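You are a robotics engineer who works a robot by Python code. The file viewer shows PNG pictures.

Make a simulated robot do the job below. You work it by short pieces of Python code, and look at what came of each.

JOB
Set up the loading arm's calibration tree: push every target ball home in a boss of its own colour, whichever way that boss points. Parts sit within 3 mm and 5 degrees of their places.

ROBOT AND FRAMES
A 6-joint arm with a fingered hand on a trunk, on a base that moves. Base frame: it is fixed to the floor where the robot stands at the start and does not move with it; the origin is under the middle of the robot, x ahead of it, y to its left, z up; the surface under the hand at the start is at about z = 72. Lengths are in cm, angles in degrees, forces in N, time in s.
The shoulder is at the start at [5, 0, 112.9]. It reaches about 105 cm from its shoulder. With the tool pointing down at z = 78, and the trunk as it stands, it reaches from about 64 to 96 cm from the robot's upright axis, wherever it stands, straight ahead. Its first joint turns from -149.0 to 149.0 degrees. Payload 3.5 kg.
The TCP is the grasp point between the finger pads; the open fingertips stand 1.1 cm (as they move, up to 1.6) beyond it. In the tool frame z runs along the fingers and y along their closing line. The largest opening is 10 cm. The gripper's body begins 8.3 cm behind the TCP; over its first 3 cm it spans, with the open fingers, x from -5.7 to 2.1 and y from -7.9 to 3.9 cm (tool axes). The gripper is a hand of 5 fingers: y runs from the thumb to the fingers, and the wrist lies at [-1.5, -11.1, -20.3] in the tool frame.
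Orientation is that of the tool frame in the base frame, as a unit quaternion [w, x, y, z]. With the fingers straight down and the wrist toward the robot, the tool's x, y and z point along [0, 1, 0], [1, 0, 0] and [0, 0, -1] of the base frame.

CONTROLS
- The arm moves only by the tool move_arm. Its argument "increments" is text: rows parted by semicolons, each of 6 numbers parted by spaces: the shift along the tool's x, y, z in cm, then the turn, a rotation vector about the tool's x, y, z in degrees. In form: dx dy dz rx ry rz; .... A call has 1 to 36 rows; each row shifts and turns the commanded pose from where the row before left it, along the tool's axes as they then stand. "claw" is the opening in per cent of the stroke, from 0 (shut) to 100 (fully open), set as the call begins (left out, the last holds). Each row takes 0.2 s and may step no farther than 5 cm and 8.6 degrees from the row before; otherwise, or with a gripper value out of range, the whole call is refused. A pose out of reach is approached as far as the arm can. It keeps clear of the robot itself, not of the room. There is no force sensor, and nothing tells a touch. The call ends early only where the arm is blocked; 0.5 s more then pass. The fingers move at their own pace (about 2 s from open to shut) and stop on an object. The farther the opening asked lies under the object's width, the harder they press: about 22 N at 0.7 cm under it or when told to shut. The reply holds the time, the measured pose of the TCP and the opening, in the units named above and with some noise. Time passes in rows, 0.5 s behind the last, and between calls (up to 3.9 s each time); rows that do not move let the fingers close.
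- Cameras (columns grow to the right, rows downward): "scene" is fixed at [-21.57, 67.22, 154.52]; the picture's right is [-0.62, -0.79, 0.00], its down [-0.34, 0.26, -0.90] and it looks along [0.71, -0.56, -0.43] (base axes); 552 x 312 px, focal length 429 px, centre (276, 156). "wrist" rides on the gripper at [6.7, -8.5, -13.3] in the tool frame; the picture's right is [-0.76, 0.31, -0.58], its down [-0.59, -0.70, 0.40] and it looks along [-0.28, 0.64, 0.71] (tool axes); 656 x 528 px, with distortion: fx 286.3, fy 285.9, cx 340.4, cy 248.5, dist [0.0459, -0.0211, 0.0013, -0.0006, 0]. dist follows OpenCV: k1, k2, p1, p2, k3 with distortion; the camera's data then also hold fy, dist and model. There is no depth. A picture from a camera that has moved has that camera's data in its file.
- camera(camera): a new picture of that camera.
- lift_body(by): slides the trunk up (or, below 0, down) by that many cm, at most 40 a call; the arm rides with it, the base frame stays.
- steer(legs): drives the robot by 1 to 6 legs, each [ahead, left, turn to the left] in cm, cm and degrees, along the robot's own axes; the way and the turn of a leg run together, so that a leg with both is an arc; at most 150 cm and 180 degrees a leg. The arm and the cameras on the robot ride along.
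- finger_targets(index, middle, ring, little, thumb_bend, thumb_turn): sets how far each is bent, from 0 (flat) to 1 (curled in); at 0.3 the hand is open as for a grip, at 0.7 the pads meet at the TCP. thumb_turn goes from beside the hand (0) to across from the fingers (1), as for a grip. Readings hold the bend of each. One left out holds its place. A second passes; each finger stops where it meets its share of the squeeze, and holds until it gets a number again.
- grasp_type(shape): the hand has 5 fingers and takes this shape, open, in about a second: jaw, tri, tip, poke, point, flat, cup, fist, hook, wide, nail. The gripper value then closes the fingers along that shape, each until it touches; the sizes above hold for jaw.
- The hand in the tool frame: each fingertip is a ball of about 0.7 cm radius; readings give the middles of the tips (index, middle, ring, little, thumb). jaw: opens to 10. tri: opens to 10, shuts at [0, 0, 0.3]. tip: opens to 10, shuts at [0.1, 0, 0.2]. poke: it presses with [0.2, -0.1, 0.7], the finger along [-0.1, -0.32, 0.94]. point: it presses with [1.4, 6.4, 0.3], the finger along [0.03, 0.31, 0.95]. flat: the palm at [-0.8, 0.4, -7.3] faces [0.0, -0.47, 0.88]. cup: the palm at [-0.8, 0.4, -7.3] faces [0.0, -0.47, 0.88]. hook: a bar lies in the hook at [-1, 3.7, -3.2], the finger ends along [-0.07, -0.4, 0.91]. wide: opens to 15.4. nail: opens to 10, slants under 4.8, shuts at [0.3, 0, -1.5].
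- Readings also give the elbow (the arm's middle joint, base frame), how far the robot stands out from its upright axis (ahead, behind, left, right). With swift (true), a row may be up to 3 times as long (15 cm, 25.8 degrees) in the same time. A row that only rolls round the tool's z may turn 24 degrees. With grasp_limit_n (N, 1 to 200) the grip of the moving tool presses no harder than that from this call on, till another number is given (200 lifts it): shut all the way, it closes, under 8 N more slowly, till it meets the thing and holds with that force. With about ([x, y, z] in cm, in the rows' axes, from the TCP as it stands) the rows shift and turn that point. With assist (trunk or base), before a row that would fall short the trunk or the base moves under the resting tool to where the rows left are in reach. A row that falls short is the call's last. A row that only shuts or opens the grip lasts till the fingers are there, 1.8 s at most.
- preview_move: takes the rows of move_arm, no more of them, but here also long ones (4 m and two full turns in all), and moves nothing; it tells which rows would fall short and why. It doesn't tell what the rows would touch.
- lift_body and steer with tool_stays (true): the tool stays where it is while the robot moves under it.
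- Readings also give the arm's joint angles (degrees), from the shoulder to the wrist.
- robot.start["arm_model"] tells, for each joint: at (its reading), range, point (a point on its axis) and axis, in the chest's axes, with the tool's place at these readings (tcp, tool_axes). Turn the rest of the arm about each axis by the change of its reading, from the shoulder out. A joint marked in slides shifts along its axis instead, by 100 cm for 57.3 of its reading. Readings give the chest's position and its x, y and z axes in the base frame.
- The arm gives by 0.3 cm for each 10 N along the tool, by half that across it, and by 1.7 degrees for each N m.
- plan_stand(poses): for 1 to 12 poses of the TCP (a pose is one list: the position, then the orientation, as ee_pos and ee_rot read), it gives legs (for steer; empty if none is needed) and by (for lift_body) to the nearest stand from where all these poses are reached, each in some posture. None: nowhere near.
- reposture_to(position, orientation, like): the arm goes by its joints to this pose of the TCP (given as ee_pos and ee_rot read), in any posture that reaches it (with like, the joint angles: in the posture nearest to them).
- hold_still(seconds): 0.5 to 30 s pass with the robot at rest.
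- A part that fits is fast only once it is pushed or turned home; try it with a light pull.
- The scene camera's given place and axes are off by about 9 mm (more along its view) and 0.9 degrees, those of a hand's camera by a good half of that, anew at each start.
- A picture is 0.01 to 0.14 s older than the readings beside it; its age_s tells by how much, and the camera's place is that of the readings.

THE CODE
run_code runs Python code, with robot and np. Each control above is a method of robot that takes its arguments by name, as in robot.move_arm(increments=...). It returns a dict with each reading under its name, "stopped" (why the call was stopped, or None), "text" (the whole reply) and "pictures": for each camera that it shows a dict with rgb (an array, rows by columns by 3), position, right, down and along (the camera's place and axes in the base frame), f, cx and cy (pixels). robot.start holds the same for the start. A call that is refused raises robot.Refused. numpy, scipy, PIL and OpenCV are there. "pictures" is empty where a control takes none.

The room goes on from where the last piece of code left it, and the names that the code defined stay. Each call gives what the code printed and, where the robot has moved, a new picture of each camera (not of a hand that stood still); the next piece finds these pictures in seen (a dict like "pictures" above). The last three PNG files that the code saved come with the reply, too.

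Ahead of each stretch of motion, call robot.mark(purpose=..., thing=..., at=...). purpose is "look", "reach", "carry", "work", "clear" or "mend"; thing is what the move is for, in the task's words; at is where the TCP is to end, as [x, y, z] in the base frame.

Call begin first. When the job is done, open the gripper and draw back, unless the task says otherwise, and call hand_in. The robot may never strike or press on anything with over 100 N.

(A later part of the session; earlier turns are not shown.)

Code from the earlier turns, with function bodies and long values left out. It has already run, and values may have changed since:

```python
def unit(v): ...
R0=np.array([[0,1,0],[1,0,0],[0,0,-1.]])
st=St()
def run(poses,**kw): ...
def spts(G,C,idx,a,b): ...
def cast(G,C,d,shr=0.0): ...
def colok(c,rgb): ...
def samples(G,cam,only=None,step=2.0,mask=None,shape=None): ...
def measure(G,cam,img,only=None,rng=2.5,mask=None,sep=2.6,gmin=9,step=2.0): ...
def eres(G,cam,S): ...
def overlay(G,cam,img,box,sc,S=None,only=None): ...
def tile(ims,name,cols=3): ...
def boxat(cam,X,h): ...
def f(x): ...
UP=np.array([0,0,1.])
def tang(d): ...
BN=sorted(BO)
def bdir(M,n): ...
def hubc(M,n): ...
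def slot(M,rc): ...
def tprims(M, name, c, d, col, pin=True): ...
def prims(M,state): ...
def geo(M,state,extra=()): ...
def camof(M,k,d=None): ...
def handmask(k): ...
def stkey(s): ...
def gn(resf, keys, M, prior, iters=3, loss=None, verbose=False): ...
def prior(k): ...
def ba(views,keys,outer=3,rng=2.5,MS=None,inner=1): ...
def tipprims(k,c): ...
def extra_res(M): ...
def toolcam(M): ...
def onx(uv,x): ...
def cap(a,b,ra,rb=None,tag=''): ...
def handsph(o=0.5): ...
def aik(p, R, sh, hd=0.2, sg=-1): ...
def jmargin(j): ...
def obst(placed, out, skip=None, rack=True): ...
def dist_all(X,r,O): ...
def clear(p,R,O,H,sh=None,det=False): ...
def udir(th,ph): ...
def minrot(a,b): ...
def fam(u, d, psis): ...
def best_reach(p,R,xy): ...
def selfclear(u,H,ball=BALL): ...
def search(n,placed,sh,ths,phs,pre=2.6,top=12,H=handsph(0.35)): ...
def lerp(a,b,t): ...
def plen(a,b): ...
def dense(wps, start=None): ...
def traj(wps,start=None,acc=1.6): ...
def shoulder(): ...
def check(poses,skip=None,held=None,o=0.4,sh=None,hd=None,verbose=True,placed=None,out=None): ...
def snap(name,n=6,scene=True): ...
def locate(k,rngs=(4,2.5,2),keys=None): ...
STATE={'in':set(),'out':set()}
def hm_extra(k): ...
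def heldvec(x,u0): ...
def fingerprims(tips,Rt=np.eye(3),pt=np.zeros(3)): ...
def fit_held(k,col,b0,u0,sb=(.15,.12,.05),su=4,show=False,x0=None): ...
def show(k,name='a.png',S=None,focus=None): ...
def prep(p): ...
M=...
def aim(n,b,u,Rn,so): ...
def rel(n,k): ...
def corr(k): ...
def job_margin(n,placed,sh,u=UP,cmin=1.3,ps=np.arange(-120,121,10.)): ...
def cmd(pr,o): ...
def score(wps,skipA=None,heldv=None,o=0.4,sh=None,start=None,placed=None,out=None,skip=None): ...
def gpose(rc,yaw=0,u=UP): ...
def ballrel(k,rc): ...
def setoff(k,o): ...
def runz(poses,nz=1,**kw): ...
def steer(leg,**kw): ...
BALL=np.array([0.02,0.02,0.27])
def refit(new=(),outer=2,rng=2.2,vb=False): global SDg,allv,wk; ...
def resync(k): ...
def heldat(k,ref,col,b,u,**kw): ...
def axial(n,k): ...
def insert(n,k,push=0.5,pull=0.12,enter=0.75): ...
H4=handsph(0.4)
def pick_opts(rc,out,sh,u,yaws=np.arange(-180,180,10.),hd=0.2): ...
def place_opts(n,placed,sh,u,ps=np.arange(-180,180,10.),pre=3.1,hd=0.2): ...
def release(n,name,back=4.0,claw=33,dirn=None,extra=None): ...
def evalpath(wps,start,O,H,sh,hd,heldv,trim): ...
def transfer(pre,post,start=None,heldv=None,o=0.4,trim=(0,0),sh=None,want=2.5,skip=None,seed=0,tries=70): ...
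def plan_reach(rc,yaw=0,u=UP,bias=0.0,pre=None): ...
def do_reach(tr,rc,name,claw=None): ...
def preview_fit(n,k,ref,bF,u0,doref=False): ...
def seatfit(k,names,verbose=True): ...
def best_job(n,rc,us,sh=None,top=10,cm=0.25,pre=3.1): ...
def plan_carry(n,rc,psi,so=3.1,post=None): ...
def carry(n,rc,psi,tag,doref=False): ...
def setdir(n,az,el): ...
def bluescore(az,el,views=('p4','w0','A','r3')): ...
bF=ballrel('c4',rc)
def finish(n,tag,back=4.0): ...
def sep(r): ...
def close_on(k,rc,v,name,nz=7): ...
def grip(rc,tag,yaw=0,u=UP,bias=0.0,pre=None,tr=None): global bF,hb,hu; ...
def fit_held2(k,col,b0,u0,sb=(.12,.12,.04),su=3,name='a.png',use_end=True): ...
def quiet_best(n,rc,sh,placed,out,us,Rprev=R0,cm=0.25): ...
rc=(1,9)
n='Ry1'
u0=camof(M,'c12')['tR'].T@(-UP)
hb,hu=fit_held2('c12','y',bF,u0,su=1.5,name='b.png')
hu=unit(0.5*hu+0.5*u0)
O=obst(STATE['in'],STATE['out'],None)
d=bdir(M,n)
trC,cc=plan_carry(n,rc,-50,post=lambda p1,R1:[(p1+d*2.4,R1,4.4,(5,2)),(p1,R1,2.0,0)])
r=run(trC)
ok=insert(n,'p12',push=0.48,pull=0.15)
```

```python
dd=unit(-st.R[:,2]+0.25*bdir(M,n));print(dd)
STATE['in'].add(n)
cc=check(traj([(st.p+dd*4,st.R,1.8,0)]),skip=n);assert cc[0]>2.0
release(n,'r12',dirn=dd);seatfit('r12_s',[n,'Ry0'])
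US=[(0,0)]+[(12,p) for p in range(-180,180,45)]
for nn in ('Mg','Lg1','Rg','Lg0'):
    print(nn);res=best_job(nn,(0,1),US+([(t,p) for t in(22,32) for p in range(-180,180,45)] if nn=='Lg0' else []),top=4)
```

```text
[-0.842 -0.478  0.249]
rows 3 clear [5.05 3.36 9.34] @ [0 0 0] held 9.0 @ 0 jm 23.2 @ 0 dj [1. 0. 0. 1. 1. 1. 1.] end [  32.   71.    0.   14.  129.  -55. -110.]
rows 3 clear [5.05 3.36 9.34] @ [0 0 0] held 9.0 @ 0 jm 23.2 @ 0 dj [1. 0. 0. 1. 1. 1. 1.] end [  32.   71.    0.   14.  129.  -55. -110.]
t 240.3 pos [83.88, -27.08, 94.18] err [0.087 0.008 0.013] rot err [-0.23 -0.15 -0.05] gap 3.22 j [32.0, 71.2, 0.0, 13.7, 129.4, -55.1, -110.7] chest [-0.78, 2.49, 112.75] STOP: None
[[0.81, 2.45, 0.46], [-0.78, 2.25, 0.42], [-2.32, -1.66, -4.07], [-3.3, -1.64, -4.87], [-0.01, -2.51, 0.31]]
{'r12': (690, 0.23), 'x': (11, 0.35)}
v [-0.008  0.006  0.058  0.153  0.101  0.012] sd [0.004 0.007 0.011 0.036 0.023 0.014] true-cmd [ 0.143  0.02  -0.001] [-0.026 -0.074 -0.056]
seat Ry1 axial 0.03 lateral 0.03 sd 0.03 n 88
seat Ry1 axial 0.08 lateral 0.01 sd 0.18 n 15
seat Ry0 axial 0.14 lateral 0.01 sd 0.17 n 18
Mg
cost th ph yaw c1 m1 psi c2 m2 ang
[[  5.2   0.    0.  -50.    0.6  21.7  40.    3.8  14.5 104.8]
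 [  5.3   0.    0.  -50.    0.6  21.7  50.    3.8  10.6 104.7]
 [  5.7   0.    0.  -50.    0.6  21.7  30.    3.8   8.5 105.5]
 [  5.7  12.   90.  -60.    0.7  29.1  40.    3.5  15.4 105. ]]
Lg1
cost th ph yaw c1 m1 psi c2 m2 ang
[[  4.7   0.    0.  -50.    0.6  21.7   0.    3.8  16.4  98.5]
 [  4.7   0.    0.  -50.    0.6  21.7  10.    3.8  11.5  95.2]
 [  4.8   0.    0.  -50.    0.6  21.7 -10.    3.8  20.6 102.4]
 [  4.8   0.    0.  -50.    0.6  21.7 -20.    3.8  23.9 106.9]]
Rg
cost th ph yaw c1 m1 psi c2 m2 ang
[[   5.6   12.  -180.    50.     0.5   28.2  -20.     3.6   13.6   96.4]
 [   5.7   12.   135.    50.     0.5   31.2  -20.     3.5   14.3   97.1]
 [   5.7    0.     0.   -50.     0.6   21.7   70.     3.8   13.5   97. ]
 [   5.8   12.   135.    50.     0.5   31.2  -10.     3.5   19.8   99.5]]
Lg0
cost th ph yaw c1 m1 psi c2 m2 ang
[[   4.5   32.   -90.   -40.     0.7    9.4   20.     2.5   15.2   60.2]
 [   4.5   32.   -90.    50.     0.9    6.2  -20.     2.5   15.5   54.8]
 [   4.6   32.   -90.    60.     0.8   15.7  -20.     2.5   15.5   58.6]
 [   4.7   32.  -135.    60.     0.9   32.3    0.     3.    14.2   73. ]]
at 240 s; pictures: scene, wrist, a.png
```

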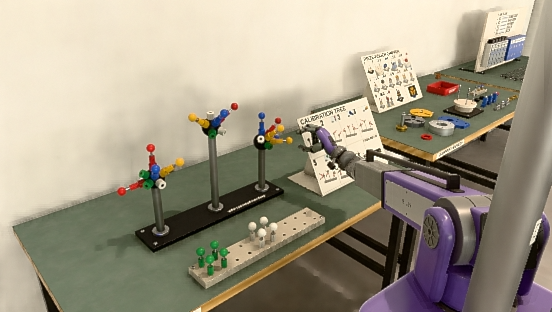

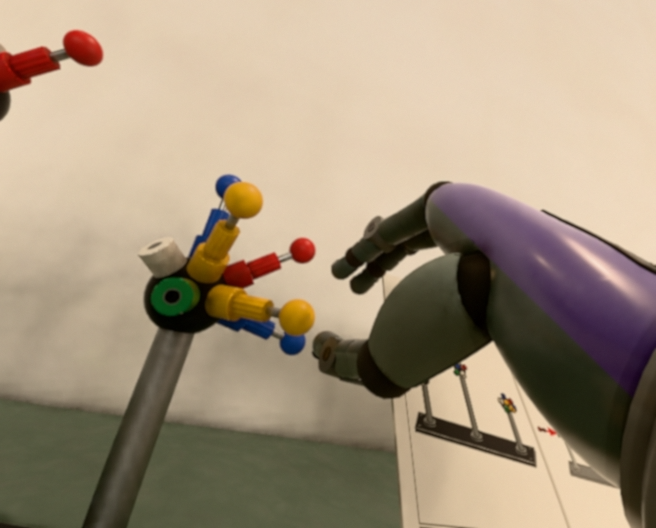

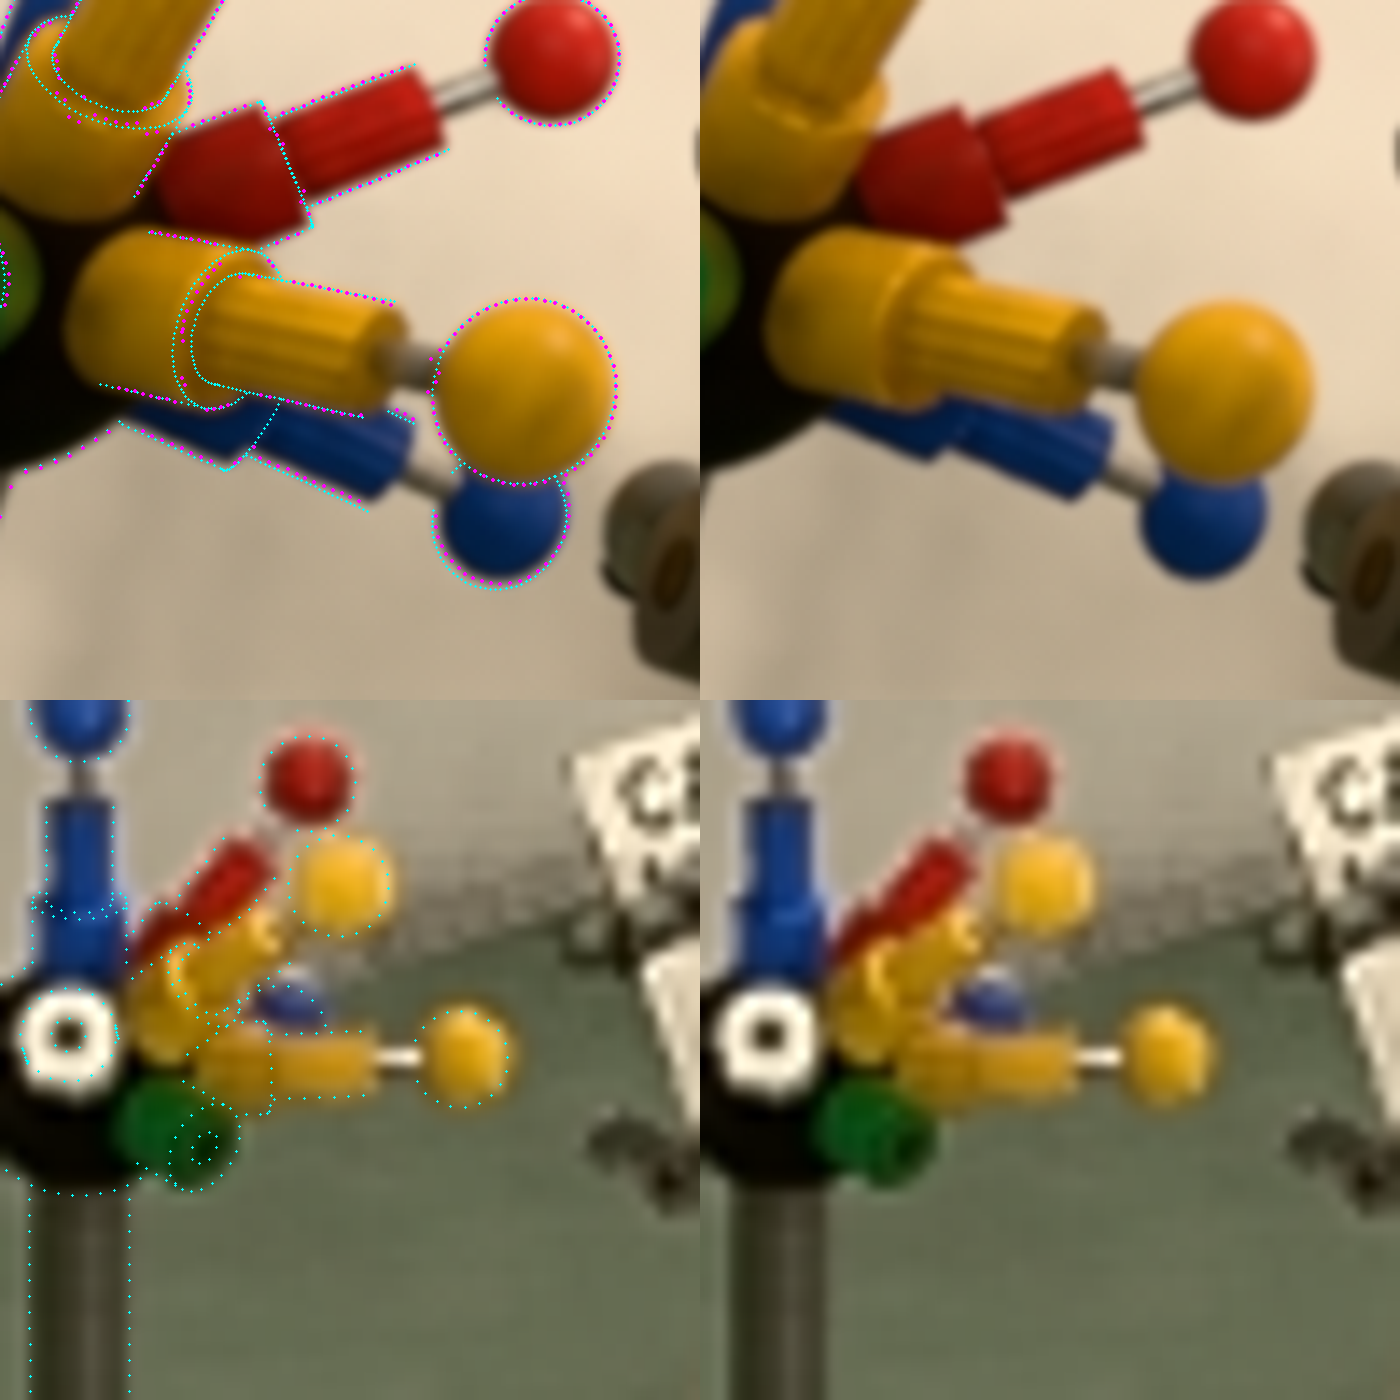

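```python
sh=shoulder()
import itertools,time
t0=time.time()
USg=[(0,0)]+[(12,p) for p in range(-180,180,45)]+[(22,p) for p in range(-180,180,45)]+[(32,-90),(32,-135)]
allin=set(BN)
PL={}
for nn in ('Mg','Lg1','Rg','Lg0'):
    for tp in USg:
        u=udir(*tp)
        if selfclear(u,H4)<0.2: continue
        PL[nn,tp]=place_opts(nn,(STATE['in']|{'Mg','Lg1','Rg','Lg0'})-{nn},sh,u)
    best=sorted([(-(np.minimum(v[1],3)+np.minimum(v[2],15)/10).max()+tp[0]/30,tp) for (a,tp),v in PL.items() if a==nn])[:5]
    for _,tp in best:
        v=PL[nn,tp];ok=(v[1]>2)&(v[2]>9);print(nn,tp,[(int(a),round(b,1),int(c)) for a,b,c in zip(v[0][ok].tolist(),v[1][ok].tolist(),v[2][ok].tolist())])
for rc_ in ((0,0),(0,1),(1,0),(1,1)):
    y,c1,m1,Rp=pick_opts(rc_,STATE['out'],sh,UP);ok=(c1>0.2)&(m1>5);print(rc_,[(int(a),round(b,1),int(c)) for a,b,c in zip(y[ok].tolist(),c1[ok].tolist(),m1[ok].tolist())])
print(time.time()-t0)
```

```text
Mg (0, 0) [(-180, 3.8, 44), (-170, 3.8, 40), (-160, 3.8, 35), (-150, 3.8, 31), (-140, 3.8, 23), (-130, 3.8, 16), (40, 3.8, 14), (50, 3.8, 10), (110, 3.7, 12), (120, 3.8, 18), (130, 3.8, 24), (140, 3.8, 30), (150, 3.8, 35), (160, 3.8, 39), (170, 3.8, 43)]
Mg (12, -180) [(-180, 3.4, 31), (-170, 3.7, 35), (-160, 3.5, 39), (-150, 3.0, 44), (-140, 2.8, 43), (-130, 3.0, 38), (-120, 3.5, 31), (-110, 3.7, 24), (-100, 3.7, 16), (110, 3.7, 14), (120, 3.6, 18), (130, 3.5, 19), (140, 3.7, 20), (150, 3.3, 21), (160, 3.0, 24), (170, 3.0, 27)]
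Mg (12, -135) [(-180, 3.3, 28), (-170, 3.5, 33), (-160, 3.5, 38), (-150, 3.4, 44), (-140, 3.4, 42), (-130, 3.5, 36), (-120, 3.5, 31), (-110, 3.5, 23), (-100, 3.5, 15), (-50, 3.5, 12), (-40, 3.5, 20), (-30, 3.5, 14), (-20, 3.5, 9), (120, 2.8, 11), (130, 2.7, 12), (140, 2.8, 13), (150, 2.2, 16), (160, 2.1, 19), (170, 2.6, 23)]
Mg (12, -90) [(-180, 3.4, 36), (-170, 3.4, 42), (-160, 3.4, 43), (-150, 3.4, 37), (-140, 3.4, 32), (-130, 3.4, 27), (-120, 3.4, 19), (-110, 3.4, 11), (-70, 3.4, 12), (-60, 3.4, 20), (-50, 3.4, 21), (-40, 3.4, 14), (50, 2.1, 10), (120, 2.5, 11), (130, 2.6, 14), (140, 2.4, 17), (150, 2.7, 21), (160, 3.4, 26), (170, 3.4, 31)]
Mg (12, -45) [(-180, 3.5, 38), (-170, 3.5, 33), (-160, 3.5, 28), (-150, 3.5, 23), (-140, 3.5, 15), (-90, 3.5, 12), (-80, 3.5, 20), (-70, 3.5, 13), (30, 3.2, 13), (40, 2.7, 14), (50, 2.7, 13), (120, 3.5, 13), (130, 3.5, 18), (140, 3.5, 23), (150, 3.5, 27), (160, 3.5, 31), (170, 3.5, 35)]
Lg1 (0, 0) [(-100, 3.8, 11), (-90, 3.8, 16), (-80, 3.8, 20), (-70, 3.8, 23), (-60, 3.8, 26), (-50, 3.8, 27), (-40, 3.8, 27), (-30, 3.8, 26), (-20, 3.8, 23), (-10, 3.8, 20), (0, 3.8, 16), (10, 3.8, 11)]
Lg1 (12, -180) [(-80, 3.7, 9), (-70, 3.7, 15), (-60, 3.7, 20), (-50, 3.7, 24), (-40, 3.7, 28), (-30, 3.7, 30), (-20, 3.7, 31), (-10, 3.7, 30), (0, 3.7, 28), (10, 3.7, 25), (20, 3.7, 21), (30, 3.7, 16), (40, 3.7, 11)]
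Lg1 (12, -135) [(-80, 3.5, 14), (-70, 3.5, 21), (-60, 3.5, 26), (-50, 3.5, 31), (-40, 3.5, 28), (-30, 3.5, 26), (-20, 3.5, 28), (-10, 3.5, 32), (0, 3.5, 32), (10, 3.5, 28), (20, 3.5, 22), (30, 3.5, 16), (40, 2.2, 9)]
Lg1 (12, -90) [(-100, 3.4, 10), (-90, 3.4, 17), (-80, 3.4, 24), (-70, 3.4, 29), (-60, 3.4, 29), (-50, 3.4, 24), (-40, 3.4, 23), (-30, 3.4, 26), (-20, 3.4, 31), (-10, 3.4, 32), (0, 3.4, 27), (10, 3.4, 21), (20, 3.0, 14)]
Lg1 (12, -45) [(-120, 3.5, 9), (-110, 3.5, 16), (-100, 3.5, 22), (-90, 3.5, 27), (-80, 3.5, 31), (-70, 3.5, 29), (-60, 3.5, 27), (-50, 3.5, 28), (-40, 3.5, 32), (-30, 3.5, 30), (-20, 3.5, 25), (-10, 3.5, 19), (0, 2.7, 13)]
Rg (0, 0) [(-180, 3.8, 23), (-170, 3.8, 29), (-160, 3.8, 35), (-150, 3.8, 36), (-140, 3.8, 32), (-130, 3.8, 29), (-120, 3.8, 25), (-110, 3.8, 20), (-100, 3.8, 16), (-90, 3.8, 11), (70, 3.8, 13), (80, 3.8, 20), (90, 3.8, 21), (100, 3.8, 15), (110, 3.8, 9), (160, 3.8, 11), (170, 3.8, 17)]
Rg (12, -180) [(-170, 3.7, 12), (-160, 3.7, 16), (-150, 3.7, 17), (-140, 3.7, 17), (-130, 3.7, 15), (-120, 3.7, 13), (-110, 3.7, 10), (-20, 3.6, 13), (90, 3.3, 10), (100, 3.7, 17), (110, 3.7, 24), (120, 3.7, 22), (130, 3.7, 16), (140, 3.7, 11)]
Rg (12, -135) [(-180, 3.5, 10), (-170, 3.5, 14), (-160, 3.5, 17), (-150, 3.5, 18), (-140, 3.5, 17), (-130, 3.5, 16), (-120, 3.5, 14), (-110, 3.5, 11), (80, 3.0, 19), (90, 3.5, 26), (100, 3.5, 28), (110, 3.5, 29), (120, 3.5, 23), (130, 3.5, 18), (140, 3.5, 14)]
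Rg (12, -90) [(-180, 3.3, 27), (-170, 3.2, 28), (-160, 3.3, 28), (-150, 3.4, 27), (-140, 3.4, 25), (-130, 3.4, 23), (-120, 3.4, 20), (-110, 3.4, 17), (-100, 3.4, 13), (-90, 3.4, 9), (60, 3.2, 22), (70, 3.4, 26), (80, 3.4, 28), (90, 3.4, 28), (100, 3.4, 24), (110, 3.4, 17), (150, 3.4, 12), (160, 3.4, 19), (170, 3.4, 24)]
Rg (12, -45) [(-180, 3.4, 43), (-170, 3.5, 41), (-160, 3.5, 37), (-150, 3.5, 33), (-140, 3.5, 29), (-130, 3.5, 26), (-120, 3.5, 23), (-110, 3.5, 20), (-100, 3.5, 17), (-90, 2.9, 13), (40, 3.5, 18), (50, 3.5, 21), (60, 3.5, 21), (70, 3.5, 19), (80, 3.5, 15), (120, 3.5, 13), (130, 3.5, 16), (140, 3.5, 21), (150, 3.5, 26), (160, 3.5, 32), (170, 3.5, 38)]
Lg0 (32, -135) [(-10, 3.0, 10), (0, 3.0, 14), (10, 3.0, 16), (20, 3.0, 16), (30, 2.9, 14), (40, 2.7, 10)]
Lg0 (22, -90) [(-10, 2.9, 9), (0, 2.9, 9)]
Lg0 (32, -90) [(-30, 2.5, 10), (-20, 2.5, 15), (-10, 2.5, 18), (0, 2.5, 19), (10, 2.5, 18), (20, 2.5, 15), (30, 2.5, 9)]
Lg0 (22, -135) []
Lg0 (22, -45) []
(0, 0) [(-100, 0.2, 8), (-90, 0.5, 13), (-80, 0.2, 19), (-60, 0.2, 31), (-50, 0.5, 26), (-40, 0.3, 21), (0, 0.3, 9), (40, 0.3, 15), (50, 0.6, 19), (60, 0.5, 24), (120, 0.3, 14), (130, 0.8, 9)]
(0, 1) [(-60, 0.3, 27), (-50, 0.6, 21), (-40, 0.3, 16), (0, 0.3, 5), (40, 0.3, 13), (50, 0.5, 18), (60, 0.2, 23), (80, 0.2, 34), (90, 0.5, 28), (100, 0.2, 22), (120, 0.2, 11), (130, 0.5, 7)]
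(1, 0) [(-100, 0.2, 8), (-90, 0.5, 14), (-80, 0.2, 19), (-60, 0.2, 32), (-50, 0.5, 38), (-40, 0.8, 33), (-30, 0.4, 29), (40, 0.7, 28), (50, 0.8, 32), (60, 0.5, 37), (120, 0.3, 13), (130, 0.6, 8)]
(1, 1) [(-60, 0.3, 34), (-50, 0.8, 34), (-40, 0.8, 29), (-30, 0.4, 25), (40, 0.7, 27), (50, 0.5, 31), (60, 0.2, 36), (80, 0.2, 34), (90, 0.5, 28), (100, 0.2, 22), (120, 0.2, 11), (130, 0.5, 6)]
2.1874470710754395
at 240 s; pictures: none, as the robot has not moved
```

```python
def angm(A,B):
    return np.degrees(np.arccos(np.clip((np.einsum('aij,bij->ab',A,B)-1)/2,-1,1)))
def search(bosses,slots,USx,Rstart,jstart,later=set(),beam=60,Rend=R0):
    sh=shoulder();PK={};PLc={}
    us=[tp for tp in USx if selfclear(udir(*tp),H4)>=0.2]
    for nn in bosses:
        for tp in us:
            ps,c2,m2,Ri,j=place_opts(nn,(STATE['in']|set(bosses))-{nn},sh,udir(*tp));ok=(c2>1.8)&(m2>8)
            PLc[nn,tp]=(ps[ok],c2[ok],m2[ok],Ri[ok],j[ok])
    def pk(rc,out,tp):
        k=(rc,out,tp)
        if k not in PK:
            y,c1,m1,Rp=pick_opts(rc,STATE['out']|set(out),sh,udir(*tp));ok=(c1>0.45)&(m1>7);jp=aik(slot(M,rc)-Rp@BALL,Rp,sh)
            PK[k]=(y[ok],c1[ok],m1[ok],Rp[ok],jp[ok])
        return PK[k]
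    B=[(0,frozenset(),frozenset(),Rstart,jstart,[])]
    for step in range(len(bosses)):
        N={}
        for cost,out,done,Rl,jl,hist in B:
            for rc in slots:
                if rc in out: continue
                for tp in us:
                    y,c1,m1,Rp,jp=pk(rc,out,tp)
                    if not len(y): continue
                    ca=angm(Rl[None],Rp)[0]/60+np.abs(jp[:,4:]-jl[4:]).max(1)/150+2*np.maximum(0,1-c1)+np.maximum(0,12-m1)/8+tp[0]/20
                    for nn in bosses:
                        if nn in done: continue
                        ps,c2,m2,Ri,j=PLc[nn,tp]
                        if not len(ps): continue
                        C=ca[:,None]+angm(Rp,Ri)/60+np.abs(jp[:,None,4:]-j[None,:,4:]).max(2)/150+(3*np.maximum(0,2.5-c2)+np.maximum(0,14-m2)/8)[None]
                        h=0.6*angm(Rend[None],Ri)[0]/60
                        a,b=np.unravel_index(np.argmin(C+h[None]),C.shape);k=(out|{rc},done|{nn},nn,tp)
                        e=(cost+C[a,b],out|{rc},done|{nn},Ri[b],j[b],hist+[(rc,nn,tp,int(y[a]),round(float(c1[a]),1),int(m1[a]),int(ps[b]),round(float(c2[b]),1),int(m2[b]),round(float(C[a,b]),1))])
                        if k not in N or e[0]+h[b]<N[k][0]: N[k]=(e[0]+h[b],e)
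        # keep the best few for each (slots,bosses) state
        G={}
        for k,(sc,e) in sorted(N.items(),key=lambda z:z[1][0]):
            G.setdefault(k[:2],[])
            if len(G[k[:2]])<3: G[k[:2]].append(e)
        B=[e for v in G.values() for e in v]
    B.sort(key=lambda e:e[0])
    for e in B[:3]:
        print(round(e[0],1))
        for h in e[5]: print('  ',h)
    return B
t0=time.time()
jn=aik(st.p[None],st.R[None],shoulder())[0]
Bg=search(['Mg','Lg1','Rg','Lg0'],[(0,0),(0,1),(1,0),(1,1)],USg,st.R,jn);print(time.time()-t0)
```

```text
18.1
   ((1, 1), 'Lg0', (32, -90), 50, 0.9, 18, -20, 2.5, 15, 4.7)
   ((0, 1), 'Rg', (12, 135), 30, 1.2, 22, -10, 3.5, 19, 4.2)
   ((0, 0), 'Mg', (12, -90), 60, 1.0, 18, -120, 3.4, 19, 5.0)
   ((1, 0), 'Lg1', (0, 0), 110, 3.9, 19, -90, 3.8, 16, 4.2)
18.2
   ((1, 1), 'Lg0', (32, -90), 50, 0.9, 18, -20, 2.5, 15, 4.7)
   ((1, 0), 'Rg', (12, 135), 50, 1.2, 41, -20, 3.5, 14, 4.1)
   ((0, 0), 'Lg1', (0, 0), 50, 1.0, 19, -60, 3.8, 26, 4.4)
   ((0, 1), 'Mg', (0, 0), -30, 3.9, 12, 40, 3.8, 14, 5.0)
18.3
   ((1, 1), 'Lg0', (32, -90), 50, 0.9, 18, -20, 2.5, 15, 4.7)
   ((1, 0), 'Rg', (12, 135), 50, 1.2, 41, -20, 3.5, 14, 4.1)
   ((0, 0), 'Lg1', (0, 0), 50, 1.0, 19, -60, 3.8, 26, 4.4)
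   ((0, 1), 'Mg', (12, 0), -10, 3.8, 12, 20, 3.7, 20, 5.1)
57.632142066955566
at 240 s; pictures: none, as the robot has not moved
```

```python
src=open('plan.py').read();i=src.find('def jmargin');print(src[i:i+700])
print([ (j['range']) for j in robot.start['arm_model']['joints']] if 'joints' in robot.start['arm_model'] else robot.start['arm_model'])
for tp in [(0,0),(12,-90),(12,-135),(17,-90),(22,-60),(22,-90),(22,-112),(27,-60),(27,-90),(27,-112),(32,-60),(32,-90)]:
    u=udir(*tp);v=place_opts('Lg0',(STATE['in']|{'Mg','Lg1','Rg'}),sh,u);ok=(v[1]>1.5)&(v[2]>0)
    print(tp,round(selfclear(u,H4),2),[(int(a),round(b,1),int(c)) for a,b,c in zip(v[0][ok].tolist(),v[1][ok].tolist(),v[2][ok].tolist())], v[4][np.argmax(v[2])].round(0))
```

```text
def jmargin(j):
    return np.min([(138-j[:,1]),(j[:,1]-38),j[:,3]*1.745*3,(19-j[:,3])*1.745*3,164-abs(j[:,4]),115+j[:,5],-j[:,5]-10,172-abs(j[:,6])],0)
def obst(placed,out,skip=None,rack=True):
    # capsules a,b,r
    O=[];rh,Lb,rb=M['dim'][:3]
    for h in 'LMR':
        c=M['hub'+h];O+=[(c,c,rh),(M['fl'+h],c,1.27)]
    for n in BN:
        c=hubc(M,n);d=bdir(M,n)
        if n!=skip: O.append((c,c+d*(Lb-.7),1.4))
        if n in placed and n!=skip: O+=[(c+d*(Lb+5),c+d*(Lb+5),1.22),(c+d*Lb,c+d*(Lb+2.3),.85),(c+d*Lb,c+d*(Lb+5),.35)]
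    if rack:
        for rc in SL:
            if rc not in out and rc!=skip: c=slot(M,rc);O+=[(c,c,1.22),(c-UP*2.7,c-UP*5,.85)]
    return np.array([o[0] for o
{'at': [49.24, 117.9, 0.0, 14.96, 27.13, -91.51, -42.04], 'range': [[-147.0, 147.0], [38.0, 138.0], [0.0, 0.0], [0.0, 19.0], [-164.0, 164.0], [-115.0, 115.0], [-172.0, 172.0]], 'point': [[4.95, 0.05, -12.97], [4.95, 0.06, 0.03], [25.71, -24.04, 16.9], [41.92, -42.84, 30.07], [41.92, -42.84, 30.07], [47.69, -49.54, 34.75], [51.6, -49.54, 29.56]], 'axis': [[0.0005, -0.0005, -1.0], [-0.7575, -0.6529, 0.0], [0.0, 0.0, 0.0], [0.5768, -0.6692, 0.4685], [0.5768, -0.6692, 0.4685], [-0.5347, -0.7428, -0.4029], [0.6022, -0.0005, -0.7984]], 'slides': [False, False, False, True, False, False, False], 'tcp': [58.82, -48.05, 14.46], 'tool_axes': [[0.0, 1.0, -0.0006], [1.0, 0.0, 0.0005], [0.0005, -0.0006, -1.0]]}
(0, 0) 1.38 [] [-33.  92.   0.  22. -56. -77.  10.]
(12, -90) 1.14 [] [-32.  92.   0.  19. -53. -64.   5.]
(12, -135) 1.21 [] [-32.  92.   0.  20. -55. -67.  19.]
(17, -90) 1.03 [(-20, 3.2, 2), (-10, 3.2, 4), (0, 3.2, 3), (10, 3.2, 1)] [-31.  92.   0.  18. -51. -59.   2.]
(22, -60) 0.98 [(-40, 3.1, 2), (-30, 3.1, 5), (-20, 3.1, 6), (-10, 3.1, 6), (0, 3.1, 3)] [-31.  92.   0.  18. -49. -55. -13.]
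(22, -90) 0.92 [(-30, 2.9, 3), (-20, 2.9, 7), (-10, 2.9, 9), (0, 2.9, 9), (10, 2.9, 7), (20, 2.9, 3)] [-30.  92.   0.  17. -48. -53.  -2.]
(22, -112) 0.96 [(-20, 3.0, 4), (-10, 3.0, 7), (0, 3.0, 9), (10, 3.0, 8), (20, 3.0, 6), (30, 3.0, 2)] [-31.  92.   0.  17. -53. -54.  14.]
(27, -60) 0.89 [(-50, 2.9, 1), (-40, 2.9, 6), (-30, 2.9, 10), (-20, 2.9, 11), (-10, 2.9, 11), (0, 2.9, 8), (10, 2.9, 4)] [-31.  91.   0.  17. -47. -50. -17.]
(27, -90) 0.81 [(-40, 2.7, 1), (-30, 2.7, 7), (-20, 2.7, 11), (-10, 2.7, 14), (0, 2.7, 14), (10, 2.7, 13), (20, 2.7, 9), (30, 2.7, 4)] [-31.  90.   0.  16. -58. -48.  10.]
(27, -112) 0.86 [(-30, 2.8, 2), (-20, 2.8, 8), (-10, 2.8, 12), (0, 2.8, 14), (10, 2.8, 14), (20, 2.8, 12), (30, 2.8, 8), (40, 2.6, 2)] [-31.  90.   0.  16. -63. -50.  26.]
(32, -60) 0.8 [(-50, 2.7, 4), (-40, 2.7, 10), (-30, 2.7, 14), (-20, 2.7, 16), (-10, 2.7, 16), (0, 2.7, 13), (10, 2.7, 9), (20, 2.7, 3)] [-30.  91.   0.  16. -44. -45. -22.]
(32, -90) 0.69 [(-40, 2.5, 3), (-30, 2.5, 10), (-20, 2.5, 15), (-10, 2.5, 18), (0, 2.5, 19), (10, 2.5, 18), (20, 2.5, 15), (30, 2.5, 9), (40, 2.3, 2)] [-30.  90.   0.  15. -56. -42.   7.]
at 240 s; pictures: none, as the robot has not moved
```

```python
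for rc_ in ((1,0),(1,1)):
    y,c1,m1,Rp=pick_opts(rc_,STATE['out'],sh,UP,yaws=np.arange(30,62,3.));print(rc_,[(int(a),round(b,2),int(c)) for a,b,c in zip(y.tolist(),c1.tolist(),m1.tolist())])
rc=(1,0);trR=plan_reach(rc,46)
print(np.array([q[0] for q in trR]).round(1))
res=best_job('Lg1',(1,0),[(0,0)],top=30)
```

```text
(1, 0) [(30, 0.19, 25), (33, 0.36, 25), (36, 0.52, 26), (39, 0.67, 28), (42, 0.82, 29), (45, 0.8, 30), (48, 0.78, 31), (51, 0.79, 33), (54, 0.82, 34), (57, 0.67, 35), (60, 0.52, 37)]
(1, 1) [(30, 0.19, 23), (33, 0.36, 24), (36, 0.52, 25), (39, 0.67, 26), (42, 0.73, 27), (45, 0.62, 29), (48, 0.53, 30), (51, 0.44, 32), (54, 0.36, 33), (57, 0.3, 35), (60, 0.24, 36)]
transfer clear/jm/dj/len (2.6, 27.7, 2.6, 73.0) via [-4.7  6.3  2.2 -0.3  8.2 25.   0.5]
rows 18 clear [0.84 5.61 3.96] @ [17  0 17] held 9.0 @ 0 jm 28.5 @ 12 dj [6. 2. 0. 1. 9. 3. 8.] end [-12.  77.   0.   6.  29. -51. -52.]
[[ 83.3 -26.   94.1]
 [ 82.4 -23.6  94. ]
 [ 80.9 -19.9  93.9]
 [ 79.3 -16.1  93.8]
 [ 77.8 -12.3  93.7]
 [ 76.2  -8.4  93.5]
 [ 74.7  -4.6  93.4]
 [ 73.2  -0.7  93.1]
 [ 71.9   3.2  92.7]
 [ 70.7   7.2  92. ]
 [ 69.7  11.1  91.2]
 [ 68.9  15.1  90.1]
 [ 68.2  18.9  88.8]
 [ 67.5  22.2  87.2]
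 [ 66.8  23.6  84.6]
 [ 66.6  23.6  82.1]
 [ 66.6  23.6  80.6]
 [ 66.6  23.6  79.5]]
cost th ph yaw c1 m1 psi c2 m2 ang
[[   4.3    0.     0.   -40.     0.8   33.9    0.     3.8   16.4   95.2]
 [   4.3    0.     0.   -40.     0.8   33.9  -10.     3.8   20.6   98.5]
 [   4.3    0.     0.   -40.     0.8   33.9   10.     3.8   11.5   92.6]
 [   4.3    0.     0.   -40.     0.8   33.9  -20.     3.8   23.9  102.4]
 [   4.4    0.     0.   -40.     0.8   33.9  -30.     3.8   26.2  106.9]
 [   4.5    0.     0.   -40.     0.8   33.9  -40.     3.8   27.3  111.9]
 [   4.6    0.     0.    50.     0.8   32.6  -60.     3.8   26.1   89.9]
 [   4.6    0.     0.    50.     0.8   32.6  -70.     3.8   23.8   90.8]
 [   4.6    0.     0.    50.     0.8   32.6  -50.     3.8   27.3   89.8]
 [   4.6    0.     0.    50.     0.8   32.6  -80.     3.8   20.5   92.6]
 [   4.6    0.     0.   -40.     0.8   33.9  -50.     3.8   27.3  117.4]
 [   4.6    0.     0.    50.     0.8   32.6  -40.     3.8   27.3   90.6]
 [   4.7    0.     0.    40.     0.7   28.4  -60.     3.8   26.1   90.8]
 [   4.7    0.     0.    40.     0.7   28.4  -50.     3.8   27.3   89.9]
 [   4.7    0.     0.    40.     0.7   28.4  -70.     3.8   23.8   92.6]
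 [   4.7    0.     0.    40.     0.7   28.4  -40.     3.8   27.3   89.8]
 [   4.7    0.     0.    50.     0.8   32.6  -30.     3.8   26.2   92.3]
 [   4.7    0.     0.    50.     0.8   32.6  -90.     3.8   16.3   95.2]
 [   4.7    0.     0.    40.     0.7   28.4  -30.     3.8   26.2   90.6]
 [   4.7    0.     0.    40.     0.7   28.4  -80.     3.8   20.5   95.2]
 [   4.8    0.     0.    50.     0.8   32.6  -20.     3.8   23.9   94.8]
 [   4.8    0.     0.    40.     0.7   28.4  -20.     3.8   23.9   92.3]
 [   4.8    0.     0.    40.     0.7   28.4  -90.     3.8   16.3   98.5]
 [   4.8    0.     0.    40.     0.7   28.4  -10.     3.8   20.6   94.8]
 [   4.8    0.     0.    50.     0.8   32.6  -10.     3.8   20.6   98. ]
 [   4.9    0.     0.    50.     0.8   32.6 -100.     3.8   11.4   98.5]
 [   4.9    0.     0.   -40.     0.8   33.9  -60.     3.8   26.1  123.2]
 [   4.9    0.     0.    40.     0.7   28.4    0.     3.8   16.4   98. ]
 [   4.9    0.     0.    50.     0.8   32.6    0.     3.8   16.4  101.8]
 [   5.     0.     0.   -40.     0.8   33.9   20.     3.8    6.1   90.8]]
at 240 s; pictures: none, as the robot has not moved
```

```python
rc=(1,0); n='Lg1'
grip(rc,'13',46,tr=trR)
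```

```text
t 244.9 pos [66.63, 23.57, 79.63] err [ 0.079 -0.036  0.089] rot err [-0.08  0.1  -0.24] gap 3.22 j [-11.2, 77.3, 0.0, 6.4, 29.2, -50.8, -52.3] chest [-0.68, 2.65, 112.85] STOP: None
{'g13': (538, 0.21), 'x': (11, 0.35)}
v [-0.013 -0.038  0.057  0.039  0.109  0.03 ] sd [0.004 0.003 0.008 0.016 0.017 0.01 ] true-cmd [ 0.065 -0.074  0.032] [0.167 0.131 0.208]
ball in tool [ 0.038 -0.003  0.324] tips [[0.81, 2.45, 0.46], [-0.78, 2.25, 0.42], [-0.01, -2.51, 0.31]]
corr [-0.028 -0.006 -0.054]
t 247.2 pos [66.62, 23.57, 79.63] err [ 0.097 -0.03   0.142] rot err [-0.08  0.1  -0.24] gap 1.5 j [-11.3, 77.3, 0.0, 6.4, 29.2, -50.8, -52.3] chest [-0.68, 2.65, 112.85] STOP: None
{'c13': (521, 0.21), 'x': (11, 0.35)}
v [-0.03  -0.028  0.066  0.033  0.109  0.037] sd [0.004 0.003 0.008 0.017 0.018 0.01 ] true-cmd [ 0.103 -0.071  0.077] [0.172 0.127 0.202]
ball in tool [ 0.047 -0.006  0.315] tips [[0.85, 1.72, 0.4], [-1.03, 1.36, 0.45], [-0.03, -1.56, 0.26]]
held ball [0.09  0.204 0.31 ] u [-0.024 -0.014  1.   ] tilt 1.5 sd [0.021 0.028 0.028 1.192 0.98 ] n [53 21  0] res [0.08, -0.11, None] mad 0.29
at 247 s; pictures: scene, wrist, a.png
```

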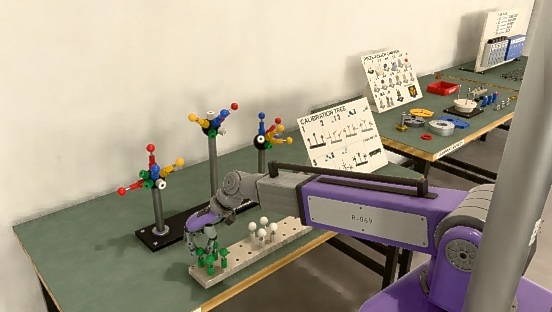

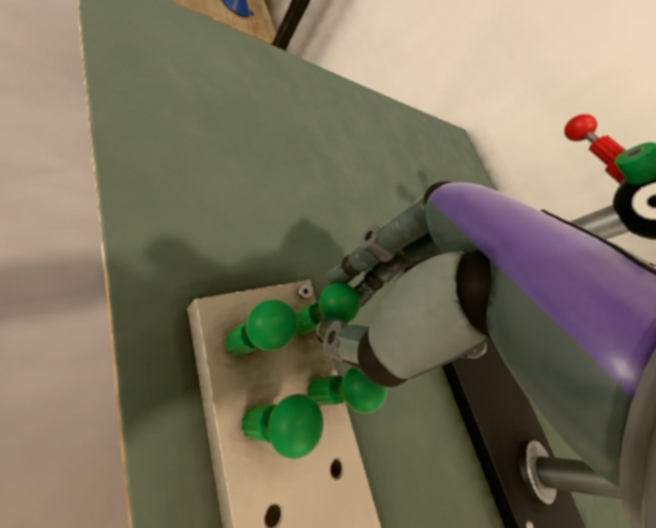

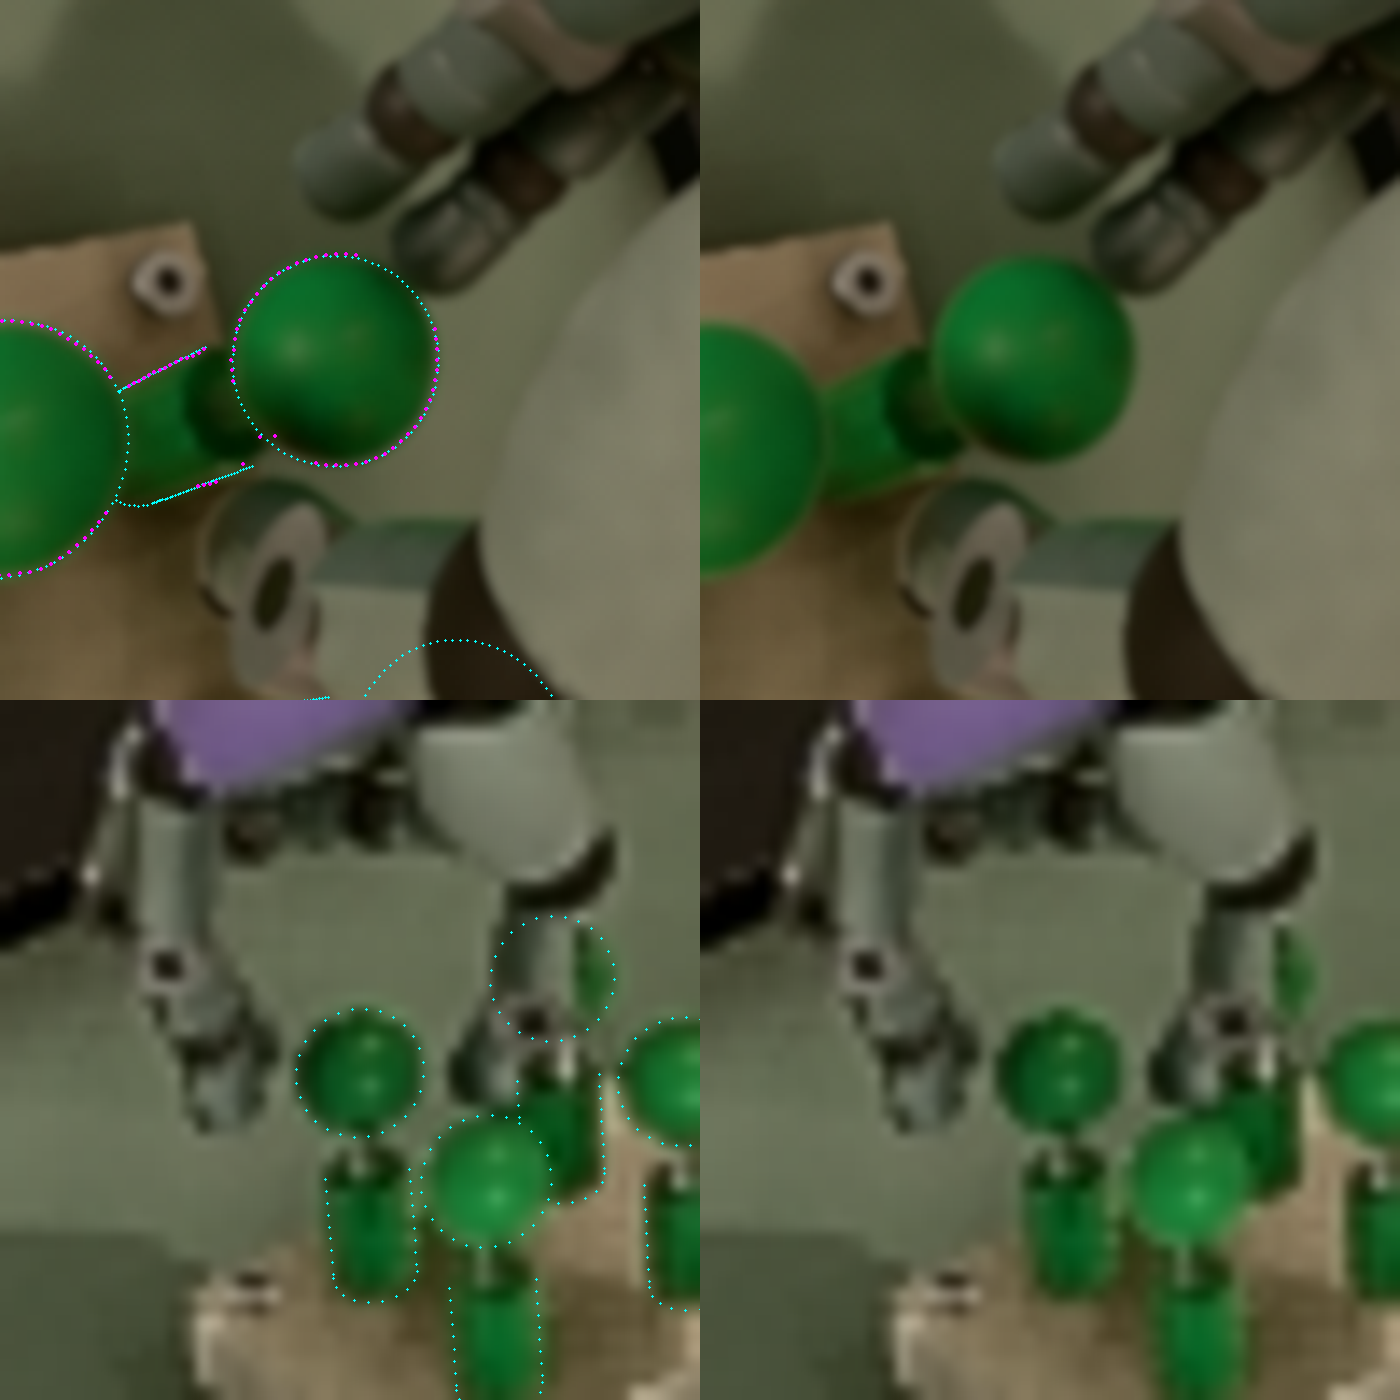

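```python
carry(n,rc,-55,'13')
```

```text
transfer clear/jm/dj/len (5.5, 29.2, 2.3, 50.8) via None
rows 18 clear [ 1.26 48.52  4.88] @ [0 0 0] held 0.82 @ 17 jm 29.2 @ 17 dj [ 3.  3.  0.  1. 10.  3.  4.] end [-37.  78.   0.  13. -84. -51.  -8.]
t 251.3 pos [80.73, 35.83, 93.06] err [-0.073  0.097 -0.067] rot err [ 0.01 -0.14 -0.04] gap 1.4 j [-36.8, 78.5, 0.0, 13.5, -84.3, -50.5, -7.7] chest [-0.78, 2.73, 112.88] STOP: None
[[0.78, 1.63, 0.43], [-1.06, 1.29, 0.43], [-2.34, -1.86, -5.54], [-3.15, -1.77, -6.18], [-0.09, -1.63, 0.29]]
{'p13': (608, 0.26), 'x': (11, 0.35)}
v [-0.111  0.028  0.092 -0.195  0.076 -0.188] sd [0.008 0.006 0.008 0.016 0.027 0.016] true-cmd [0.034 0.061 0.028] [-0.147  0.163  0.2  ]
held ball [0.052 0.135 0.316] u [-0.017  0.004  1.   ] tilt 1.1 sd [0.019 0.032 0.037 0.301 0.306] n [33 25 19] res [0.07, -0.22, 0.08] mad 0.19
{'p13': (609, 0.26), 'x': (11, 0.35)}
v [-0.111  0.028  0.093 -0.195  0.077 -0.189] sd [0.008 0.006 0.008 0.016 0.027 0.016] true-cmd [0.034 0.061 0.028] [-0.147  0.164  0.2  ]
tip axial/lateral(tool) (np.float64(1.7), array([0.02, 0.11, 0.  ]))  ball (np.float64(8.2), array([-0.01, -0.04, -0.  ])) angle 1.3
at 251 s; pictures: scene, wrist, a.png
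```

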